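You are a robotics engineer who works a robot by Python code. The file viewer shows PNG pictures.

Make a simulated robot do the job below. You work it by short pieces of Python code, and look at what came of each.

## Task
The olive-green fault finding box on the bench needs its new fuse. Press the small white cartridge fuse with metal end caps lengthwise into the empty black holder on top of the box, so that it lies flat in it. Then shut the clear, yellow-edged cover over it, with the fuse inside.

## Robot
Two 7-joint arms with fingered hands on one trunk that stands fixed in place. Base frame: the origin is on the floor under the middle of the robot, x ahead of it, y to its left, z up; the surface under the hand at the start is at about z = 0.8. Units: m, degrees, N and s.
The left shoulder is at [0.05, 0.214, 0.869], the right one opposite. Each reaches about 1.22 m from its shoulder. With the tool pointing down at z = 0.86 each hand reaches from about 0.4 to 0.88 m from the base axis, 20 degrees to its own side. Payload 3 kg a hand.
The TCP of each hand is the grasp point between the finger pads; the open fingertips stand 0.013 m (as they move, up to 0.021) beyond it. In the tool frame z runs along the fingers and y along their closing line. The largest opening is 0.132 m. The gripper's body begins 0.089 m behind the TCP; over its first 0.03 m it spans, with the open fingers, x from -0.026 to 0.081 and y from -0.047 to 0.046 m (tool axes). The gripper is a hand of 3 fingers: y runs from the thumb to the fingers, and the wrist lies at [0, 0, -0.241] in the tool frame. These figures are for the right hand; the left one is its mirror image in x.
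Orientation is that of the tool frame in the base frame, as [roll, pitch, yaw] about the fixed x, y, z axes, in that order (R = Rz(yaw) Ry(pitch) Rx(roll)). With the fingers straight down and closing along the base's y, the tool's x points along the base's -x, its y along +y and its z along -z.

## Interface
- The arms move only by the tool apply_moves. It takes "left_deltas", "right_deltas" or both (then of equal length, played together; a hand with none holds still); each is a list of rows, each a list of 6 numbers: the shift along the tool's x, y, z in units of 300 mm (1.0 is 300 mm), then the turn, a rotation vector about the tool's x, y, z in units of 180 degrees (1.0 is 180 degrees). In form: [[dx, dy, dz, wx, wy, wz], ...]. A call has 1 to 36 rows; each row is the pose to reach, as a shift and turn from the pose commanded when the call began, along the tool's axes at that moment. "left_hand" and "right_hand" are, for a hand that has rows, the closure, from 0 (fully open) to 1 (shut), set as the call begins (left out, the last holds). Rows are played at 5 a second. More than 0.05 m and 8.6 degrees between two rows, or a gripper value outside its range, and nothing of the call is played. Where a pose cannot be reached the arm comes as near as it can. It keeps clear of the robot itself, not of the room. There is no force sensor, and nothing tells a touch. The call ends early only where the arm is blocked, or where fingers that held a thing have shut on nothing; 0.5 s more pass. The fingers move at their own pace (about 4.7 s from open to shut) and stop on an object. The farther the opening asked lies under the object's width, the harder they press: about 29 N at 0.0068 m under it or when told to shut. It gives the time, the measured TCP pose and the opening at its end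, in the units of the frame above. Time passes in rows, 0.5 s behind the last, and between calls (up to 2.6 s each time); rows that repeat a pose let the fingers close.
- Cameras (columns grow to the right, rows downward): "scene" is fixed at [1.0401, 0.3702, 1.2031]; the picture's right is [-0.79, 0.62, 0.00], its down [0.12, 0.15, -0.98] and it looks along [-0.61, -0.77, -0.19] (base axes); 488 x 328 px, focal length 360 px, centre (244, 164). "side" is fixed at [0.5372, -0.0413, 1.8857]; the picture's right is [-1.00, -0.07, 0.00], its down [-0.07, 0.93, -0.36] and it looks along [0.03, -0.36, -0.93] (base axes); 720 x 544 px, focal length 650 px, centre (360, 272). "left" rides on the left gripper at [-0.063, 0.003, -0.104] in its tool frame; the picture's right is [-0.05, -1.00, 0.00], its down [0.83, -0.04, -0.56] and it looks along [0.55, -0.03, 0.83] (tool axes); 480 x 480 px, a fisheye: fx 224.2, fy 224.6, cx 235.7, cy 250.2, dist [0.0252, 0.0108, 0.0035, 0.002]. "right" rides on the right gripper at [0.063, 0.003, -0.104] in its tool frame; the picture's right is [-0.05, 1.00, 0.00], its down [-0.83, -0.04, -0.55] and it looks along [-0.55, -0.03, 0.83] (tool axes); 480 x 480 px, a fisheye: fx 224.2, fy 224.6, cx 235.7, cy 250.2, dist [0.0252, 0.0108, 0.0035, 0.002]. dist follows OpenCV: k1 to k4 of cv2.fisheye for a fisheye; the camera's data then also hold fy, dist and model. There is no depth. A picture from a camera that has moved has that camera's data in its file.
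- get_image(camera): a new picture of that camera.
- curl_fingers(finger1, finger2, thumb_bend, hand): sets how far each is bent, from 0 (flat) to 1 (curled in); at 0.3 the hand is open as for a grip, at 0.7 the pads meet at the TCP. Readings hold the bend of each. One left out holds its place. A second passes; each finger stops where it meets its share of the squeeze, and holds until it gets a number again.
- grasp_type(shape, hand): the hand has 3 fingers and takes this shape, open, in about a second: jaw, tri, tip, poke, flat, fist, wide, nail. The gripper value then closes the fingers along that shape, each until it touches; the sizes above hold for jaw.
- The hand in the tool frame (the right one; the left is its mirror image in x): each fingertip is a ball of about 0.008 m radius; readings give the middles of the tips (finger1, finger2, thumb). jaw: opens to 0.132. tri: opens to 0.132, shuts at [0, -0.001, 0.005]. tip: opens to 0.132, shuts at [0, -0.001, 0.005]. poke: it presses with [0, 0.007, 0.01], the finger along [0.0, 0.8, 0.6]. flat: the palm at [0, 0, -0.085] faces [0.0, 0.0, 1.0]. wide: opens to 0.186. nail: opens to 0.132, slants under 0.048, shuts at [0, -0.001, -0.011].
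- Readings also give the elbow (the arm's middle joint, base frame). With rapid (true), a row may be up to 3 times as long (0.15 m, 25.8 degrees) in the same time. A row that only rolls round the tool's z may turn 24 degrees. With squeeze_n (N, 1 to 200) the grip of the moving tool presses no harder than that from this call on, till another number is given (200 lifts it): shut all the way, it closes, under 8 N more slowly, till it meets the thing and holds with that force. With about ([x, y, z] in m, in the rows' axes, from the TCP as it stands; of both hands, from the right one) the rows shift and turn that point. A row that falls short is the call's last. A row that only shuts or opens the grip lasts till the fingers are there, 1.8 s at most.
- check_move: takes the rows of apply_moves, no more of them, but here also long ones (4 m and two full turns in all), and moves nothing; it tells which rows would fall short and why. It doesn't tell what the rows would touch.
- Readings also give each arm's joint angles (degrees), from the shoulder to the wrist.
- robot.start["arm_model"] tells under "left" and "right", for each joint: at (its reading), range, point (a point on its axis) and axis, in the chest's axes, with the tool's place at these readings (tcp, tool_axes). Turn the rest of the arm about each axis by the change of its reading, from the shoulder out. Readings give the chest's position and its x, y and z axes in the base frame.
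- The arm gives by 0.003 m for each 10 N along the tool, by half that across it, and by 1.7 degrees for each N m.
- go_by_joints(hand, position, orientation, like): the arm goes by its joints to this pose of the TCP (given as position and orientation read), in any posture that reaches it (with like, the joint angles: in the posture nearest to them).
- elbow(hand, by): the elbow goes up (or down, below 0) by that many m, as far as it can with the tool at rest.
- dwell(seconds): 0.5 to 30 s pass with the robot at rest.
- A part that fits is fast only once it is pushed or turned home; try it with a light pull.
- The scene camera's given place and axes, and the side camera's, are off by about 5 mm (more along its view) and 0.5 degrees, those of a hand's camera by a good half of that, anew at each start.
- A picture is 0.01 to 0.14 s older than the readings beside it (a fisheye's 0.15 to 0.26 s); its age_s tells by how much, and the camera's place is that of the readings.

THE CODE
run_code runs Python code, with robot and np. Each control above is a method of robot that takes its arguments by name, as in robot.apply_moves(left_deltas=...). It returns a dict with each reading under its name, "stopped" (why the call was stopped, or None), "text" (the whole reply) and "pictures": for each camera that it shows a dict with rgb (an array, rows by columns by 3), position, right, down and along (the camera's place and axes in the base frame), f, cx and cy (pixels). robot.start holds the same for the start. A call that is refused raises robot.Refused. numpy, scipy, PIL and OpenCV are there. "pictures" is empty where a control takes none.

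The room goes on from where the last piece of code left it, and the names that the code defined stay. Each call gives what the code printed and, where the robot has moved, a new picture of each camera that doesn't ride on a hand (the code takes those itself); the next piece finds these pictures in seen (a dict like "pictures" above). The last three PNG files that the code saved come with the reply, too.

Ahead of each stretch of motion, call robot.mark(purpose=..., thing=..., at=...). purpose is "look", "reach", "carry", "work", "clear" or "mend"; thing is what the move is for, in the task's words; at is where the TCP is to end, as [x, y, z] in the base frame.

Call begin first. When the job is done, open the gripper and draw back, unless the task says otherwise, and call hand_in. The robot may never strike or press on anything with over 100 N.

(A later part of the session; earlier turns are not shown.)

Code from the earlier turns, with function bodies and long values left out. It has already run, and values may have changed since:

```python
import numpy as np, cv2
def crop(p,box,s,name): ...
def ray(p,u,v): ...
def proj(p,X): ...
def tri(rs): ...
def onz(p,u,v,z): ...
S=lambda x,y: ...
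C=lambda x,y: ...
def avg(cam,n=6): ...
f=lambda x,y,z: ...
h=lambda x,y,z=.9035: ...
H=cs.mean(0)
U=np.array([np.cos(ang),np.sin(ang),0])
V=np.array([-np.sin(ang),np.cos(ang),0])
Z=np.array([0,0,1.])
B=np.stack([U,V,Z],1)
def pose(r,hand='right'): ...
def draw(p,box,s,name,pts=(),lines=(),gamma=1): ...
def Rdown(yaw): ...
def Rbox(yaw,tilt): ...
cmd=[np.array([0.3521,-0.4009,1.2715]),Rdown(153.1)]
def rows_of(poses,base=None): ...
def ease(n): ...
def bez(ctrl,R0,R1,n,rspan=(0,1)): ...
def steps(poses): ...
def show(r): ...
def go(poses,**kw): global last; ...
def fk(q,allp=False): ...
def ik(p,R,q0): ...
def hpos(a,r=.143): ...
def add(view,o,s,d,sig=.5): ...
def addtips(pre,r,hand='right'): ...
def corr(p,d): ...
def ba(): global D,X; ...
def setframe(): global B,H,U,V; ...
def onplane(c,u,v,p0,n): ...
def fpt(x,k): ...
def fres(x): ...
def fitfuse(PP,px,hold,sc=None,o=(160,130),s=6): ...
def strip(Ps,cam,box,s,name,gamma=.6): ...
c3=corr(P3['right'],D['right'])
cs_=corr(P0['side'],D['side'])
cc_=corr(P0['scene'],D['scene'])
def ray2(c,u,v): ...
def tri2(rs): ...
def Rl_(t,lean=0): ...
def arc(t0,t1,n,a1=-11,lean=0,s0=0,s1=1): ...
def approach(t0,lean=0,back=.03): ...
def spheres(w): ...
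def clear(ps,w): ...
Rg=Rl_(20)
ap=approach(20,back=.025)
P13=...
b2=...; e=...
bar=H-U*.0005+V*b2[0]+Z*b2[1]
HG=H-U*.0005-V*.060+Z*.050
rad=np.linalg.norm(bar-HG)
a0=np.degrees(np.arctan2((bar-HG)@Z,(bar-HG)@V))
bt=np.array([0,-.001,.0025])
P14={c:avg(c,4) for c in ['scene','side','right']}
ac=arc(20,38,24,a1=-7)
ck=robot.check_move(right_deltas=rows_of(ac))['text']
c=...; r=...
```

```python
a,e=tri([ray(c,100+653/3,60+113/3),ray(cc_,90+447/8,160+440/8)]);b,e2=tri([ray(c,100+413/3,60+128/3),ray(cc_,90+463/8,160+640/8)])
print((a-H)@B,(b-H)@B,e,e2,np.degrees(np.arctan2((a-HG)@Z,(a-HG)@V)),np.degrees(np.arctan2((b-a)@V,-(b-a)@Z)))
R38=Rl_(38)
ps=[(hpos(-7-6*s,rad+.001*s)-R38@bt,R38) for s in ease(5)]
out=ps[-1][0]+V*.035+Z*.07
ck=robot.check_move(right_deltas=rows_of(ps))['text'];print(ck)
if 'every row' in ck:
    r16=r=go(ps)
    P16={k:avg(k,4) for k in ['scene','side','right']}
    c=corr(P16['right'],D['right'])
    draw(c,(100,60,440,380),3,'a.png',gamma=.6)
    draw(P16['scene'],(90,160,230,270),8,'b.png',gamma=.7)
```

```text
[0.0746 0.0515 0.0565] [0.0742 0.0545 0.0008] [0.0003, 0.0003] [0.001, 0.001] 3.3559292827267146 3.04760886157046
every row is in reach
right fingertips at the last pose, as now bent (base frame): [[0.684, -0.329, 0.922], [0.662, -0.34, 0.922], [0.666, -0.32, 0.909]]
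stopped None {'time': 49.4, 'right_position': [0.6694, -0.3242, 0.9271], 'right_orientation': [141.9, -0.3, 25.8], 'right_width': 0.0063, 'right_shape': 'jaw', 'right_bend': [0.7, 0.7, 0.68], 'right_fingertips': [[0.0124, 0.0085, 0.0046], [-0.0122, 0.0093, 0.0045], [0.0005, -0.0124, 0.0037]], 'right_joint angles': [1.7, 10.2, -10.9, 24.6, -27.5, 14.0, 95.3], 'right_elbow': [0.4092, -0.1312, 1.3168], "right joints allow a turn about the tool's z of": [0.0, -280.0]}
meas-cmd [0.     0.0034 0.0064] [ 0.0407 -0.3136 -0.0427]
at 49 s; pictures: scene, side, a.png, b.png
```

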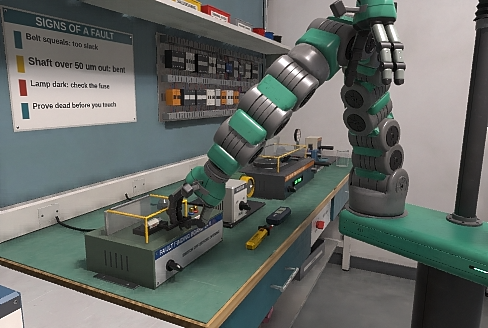

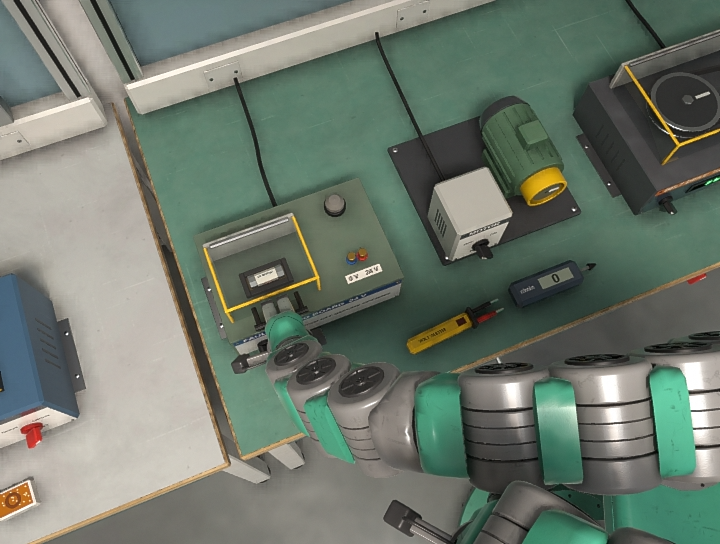

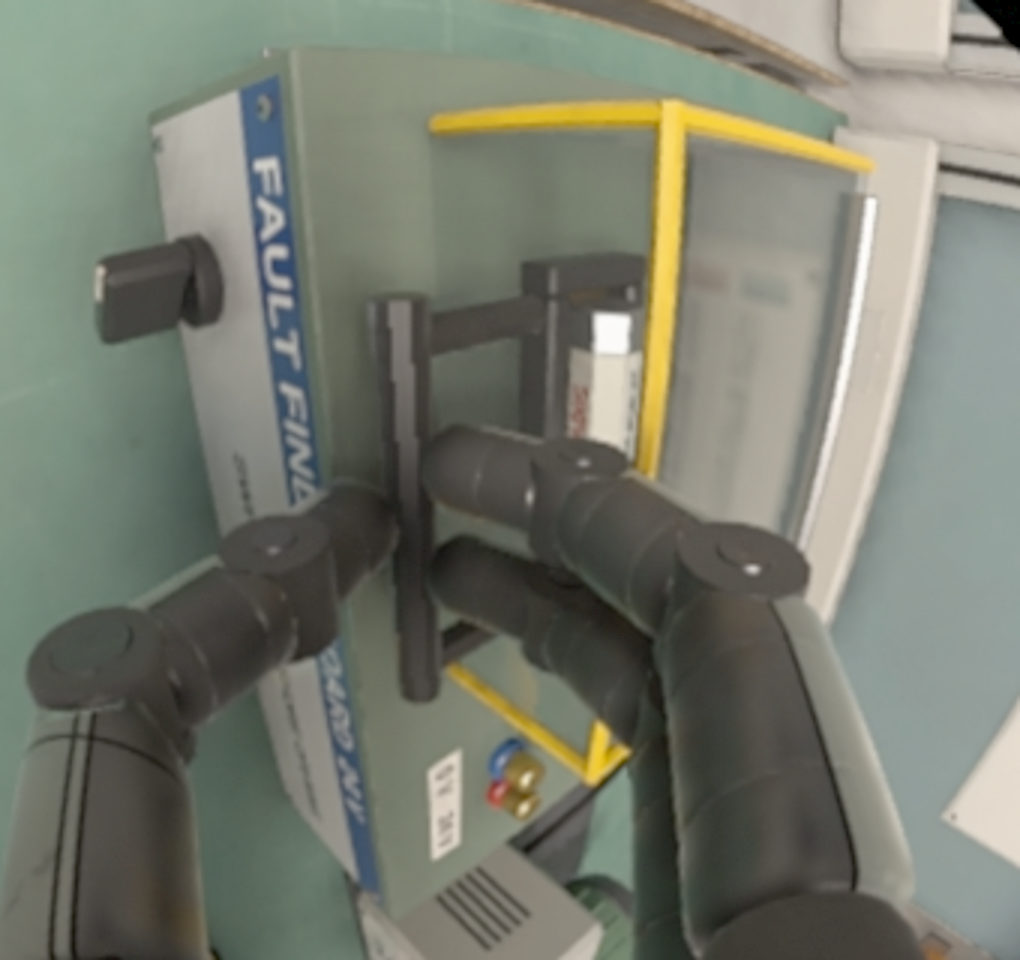

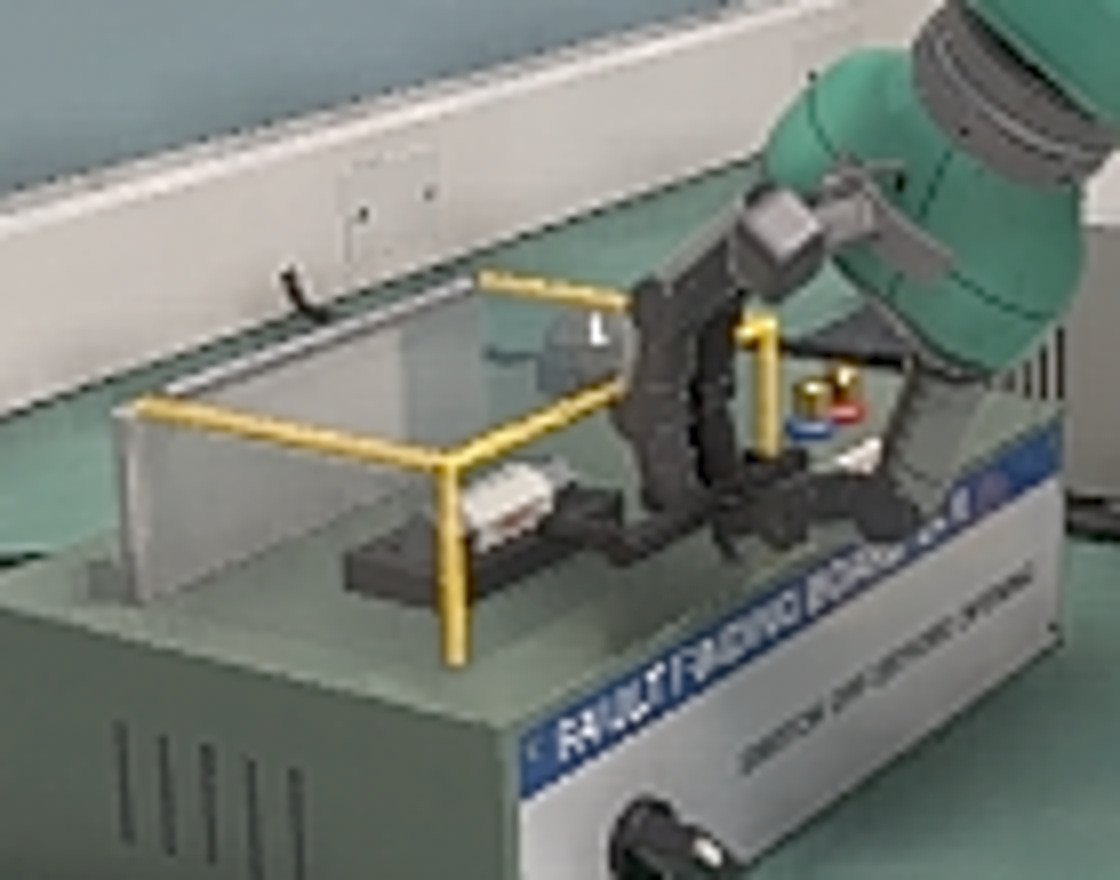

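```python
a,e=tri([ray(c,100+672/3,60+113/3),ray(cc_,90+447/8,160+465/8)]);b,e2=tri([ray(c,100+433/3,60+125/3),ray(cc_,90+455/8,160+664/8)])
print((a-H)@B,(b-H)@B,e,e2,np.degrees(np.arctan2((a-HG)@Z,(a-HG)@V)),np.degrees(np.arctan2((b-a)@V,-(b-a)@Z)))
pm,_=pose(r16);rel=pm-Z*.0005
w=-R38[:,2]
end=rel+V*.035+Z*.17
ps1=bez([cmd[0],rel],R38,R38,3)+bez([rel,rel+w*.035],R38,R38,4)
ps2=bez([ps1[-1][0],ps1[-1][0]+w*.035,end],R38,Rl_(8),12)
ck=robot.check_move(right_deltas=rows_of(ps1+ps2))['text'];print(ck)
if 'every row' in ck and abs(np.degrees(np.arctan2((a-HG)@Z,(a-HG)@V)))<1.2:
    robot.mark(purpose='clear',thing='clear, yellow-edged cover',at=end.tolist())
    r=go(ps1,right_hand=0.85)
    if not r['stopped']:
        r=go(ps2,right_hand=0.0)
    P17={k:avg(k,4) for k in ['scene','side','right']}
    c=corr(P17['right'],D['right'])
    draw(c,(160,80,400,320),4,'a.png',gamma=.7,pts=[a,b])
    draw(cc_|{'rgb':P17['scene']['rgb']},(90,160,230,270),8,'b.png',gamma=.7,pts=[a,b])
    draw(P17['side'],(180,170,420,380),4,'c.png',gamma=.8)
```

```text
[0.0736 0.05   0.0495] [ 0.0735  0.0503 -0.0067] [0.0001, 0.0001] [0.0005, 0.0005] -0.2798438009649845 0.2881699031130202
every row is in reach
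right fingertips at the last pose, as now bent (base frame): [[0.669, -0.296, 1.094], [0.648, -0.306, 1.094], [0.649, -0.282, 1.091]]
stopped None {'time': 51.2, 'right_position': [0.6596, -0.3031, 0.9554], 'right_orientation': [142.2, -0.1, 25.8], 'right_width': 0.02, 'right_shape': 'jaw', 'right_bend': [0.64, 0.64, 0.64], 'right_fingertips': [[0.0115, 0.0183, 0.0062], [-0.0121, 0.0188, 0.0049], [0.0001, -0.0191, 0.0036]], 'right_joint angles': [-2.9, 9.3, -8.1, 24.6, -31.1, 15.7, 96.4], 'right_elbow': [0.3897, -0.1279, 1.3391], "right joints allow a turn about the tool's z of": [0.0, -280.0]}
meas-cmd [-0.0004  0.0017  0.0012] [ 0.2236 -0.0029 -0.0422]
stopped None {'time': 54.1, 'right_position': [0.6534, -0.2931, 1.0964], 'right_orientation': [172.2, -0.2, 26.0], 'right_width': 0.1311, 'right_shape': 'jaw', 'right_bend': [0.3, 0.3, 0.31], 'right_fingertips': [[0.012, 0.0738, 0.005], [-0.0129, 0.0735, 0.0049], [0.0002, -0.0751, 0.0043]], 'right_joint angles': [-12.4, 9.6, 10.1, 13.1, -24.7, 31.1, 63.4], 'right_elbow': [0.3862, -0.2537, 1.4082], "right joints allow a turn about the tool's z of": [110.0, -230.0]}
meas-cmd [-0.0007 -0.0004 -0.0002] [ 0.2673 -0.0925  0.1579]
at 54 s; pictures: scene, side, a.png, b.png, c.png
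```

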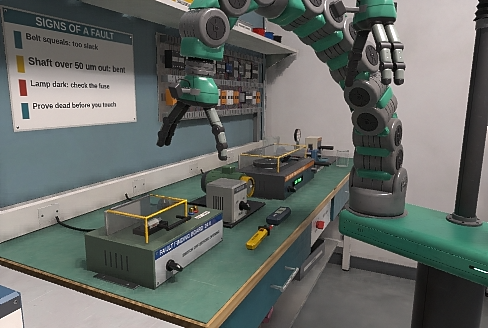

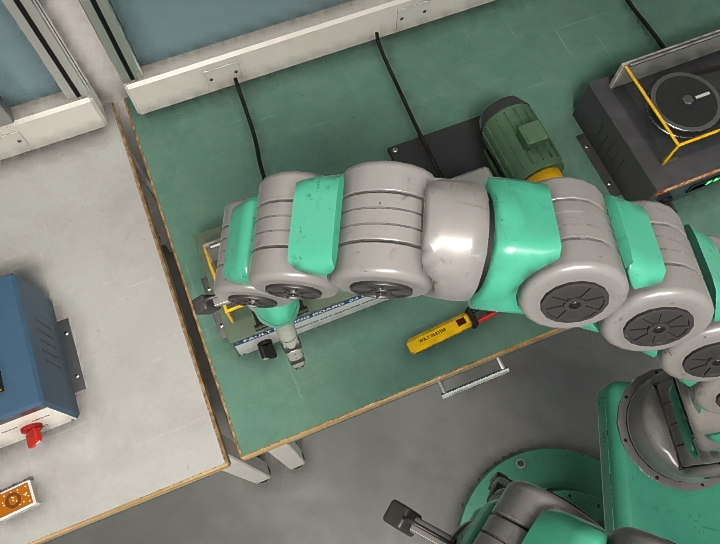

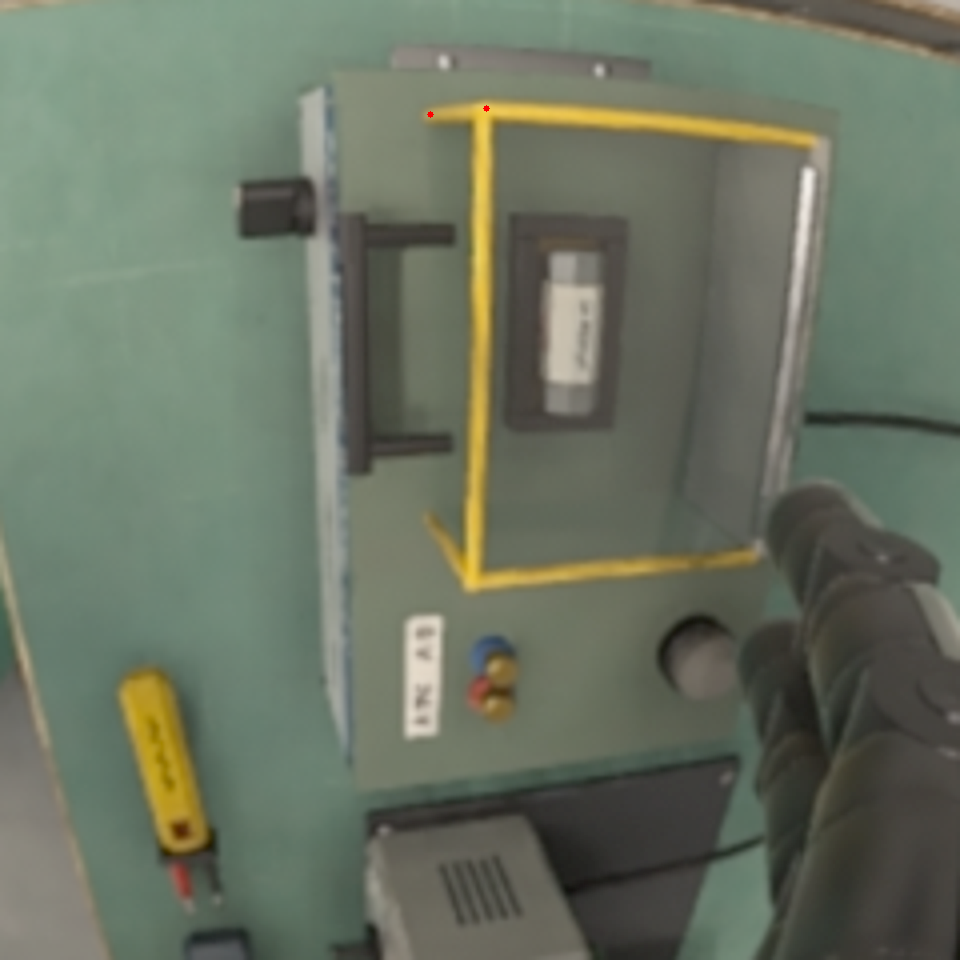

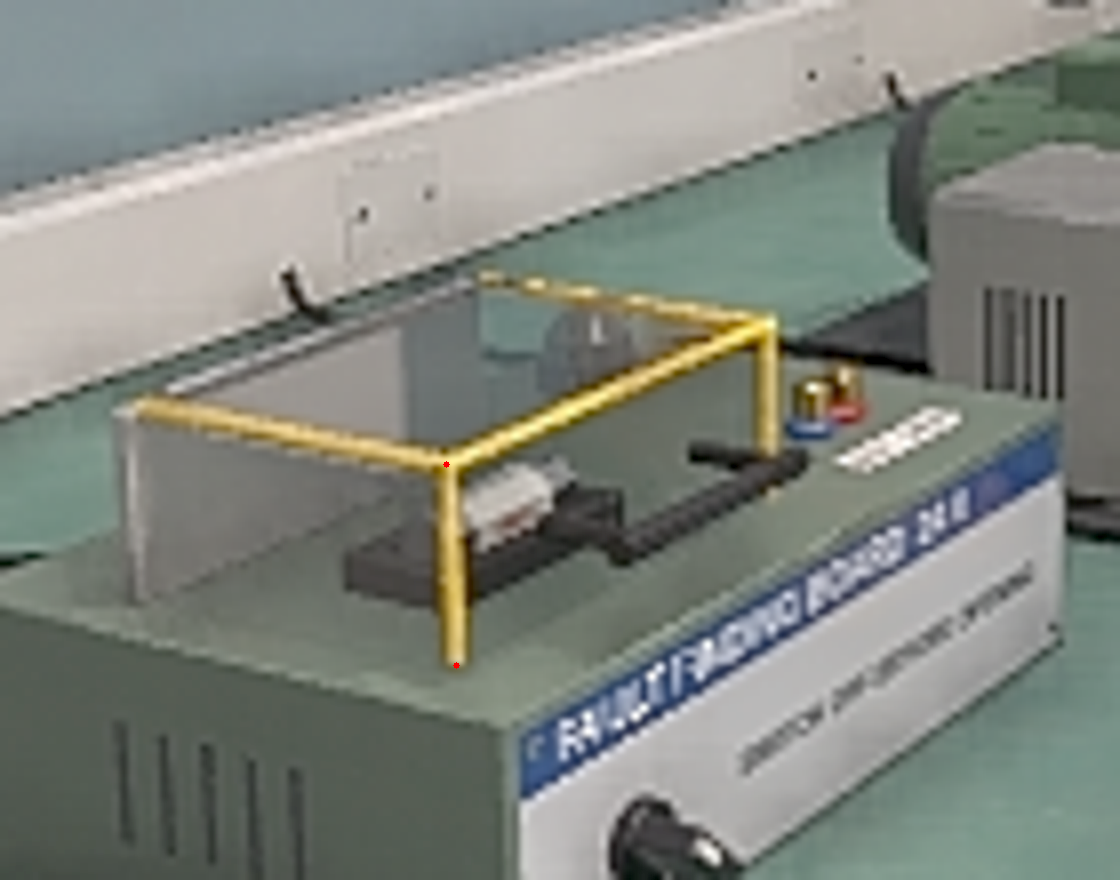

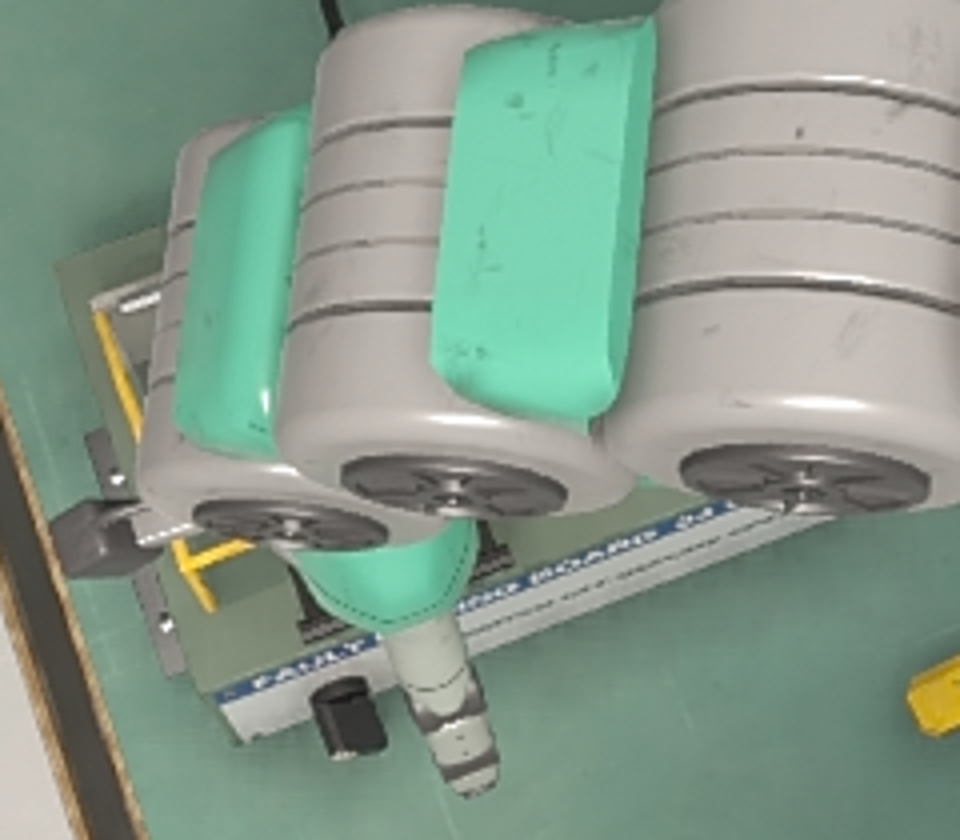

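Request:
hand_in()

```text
Handed in.
```

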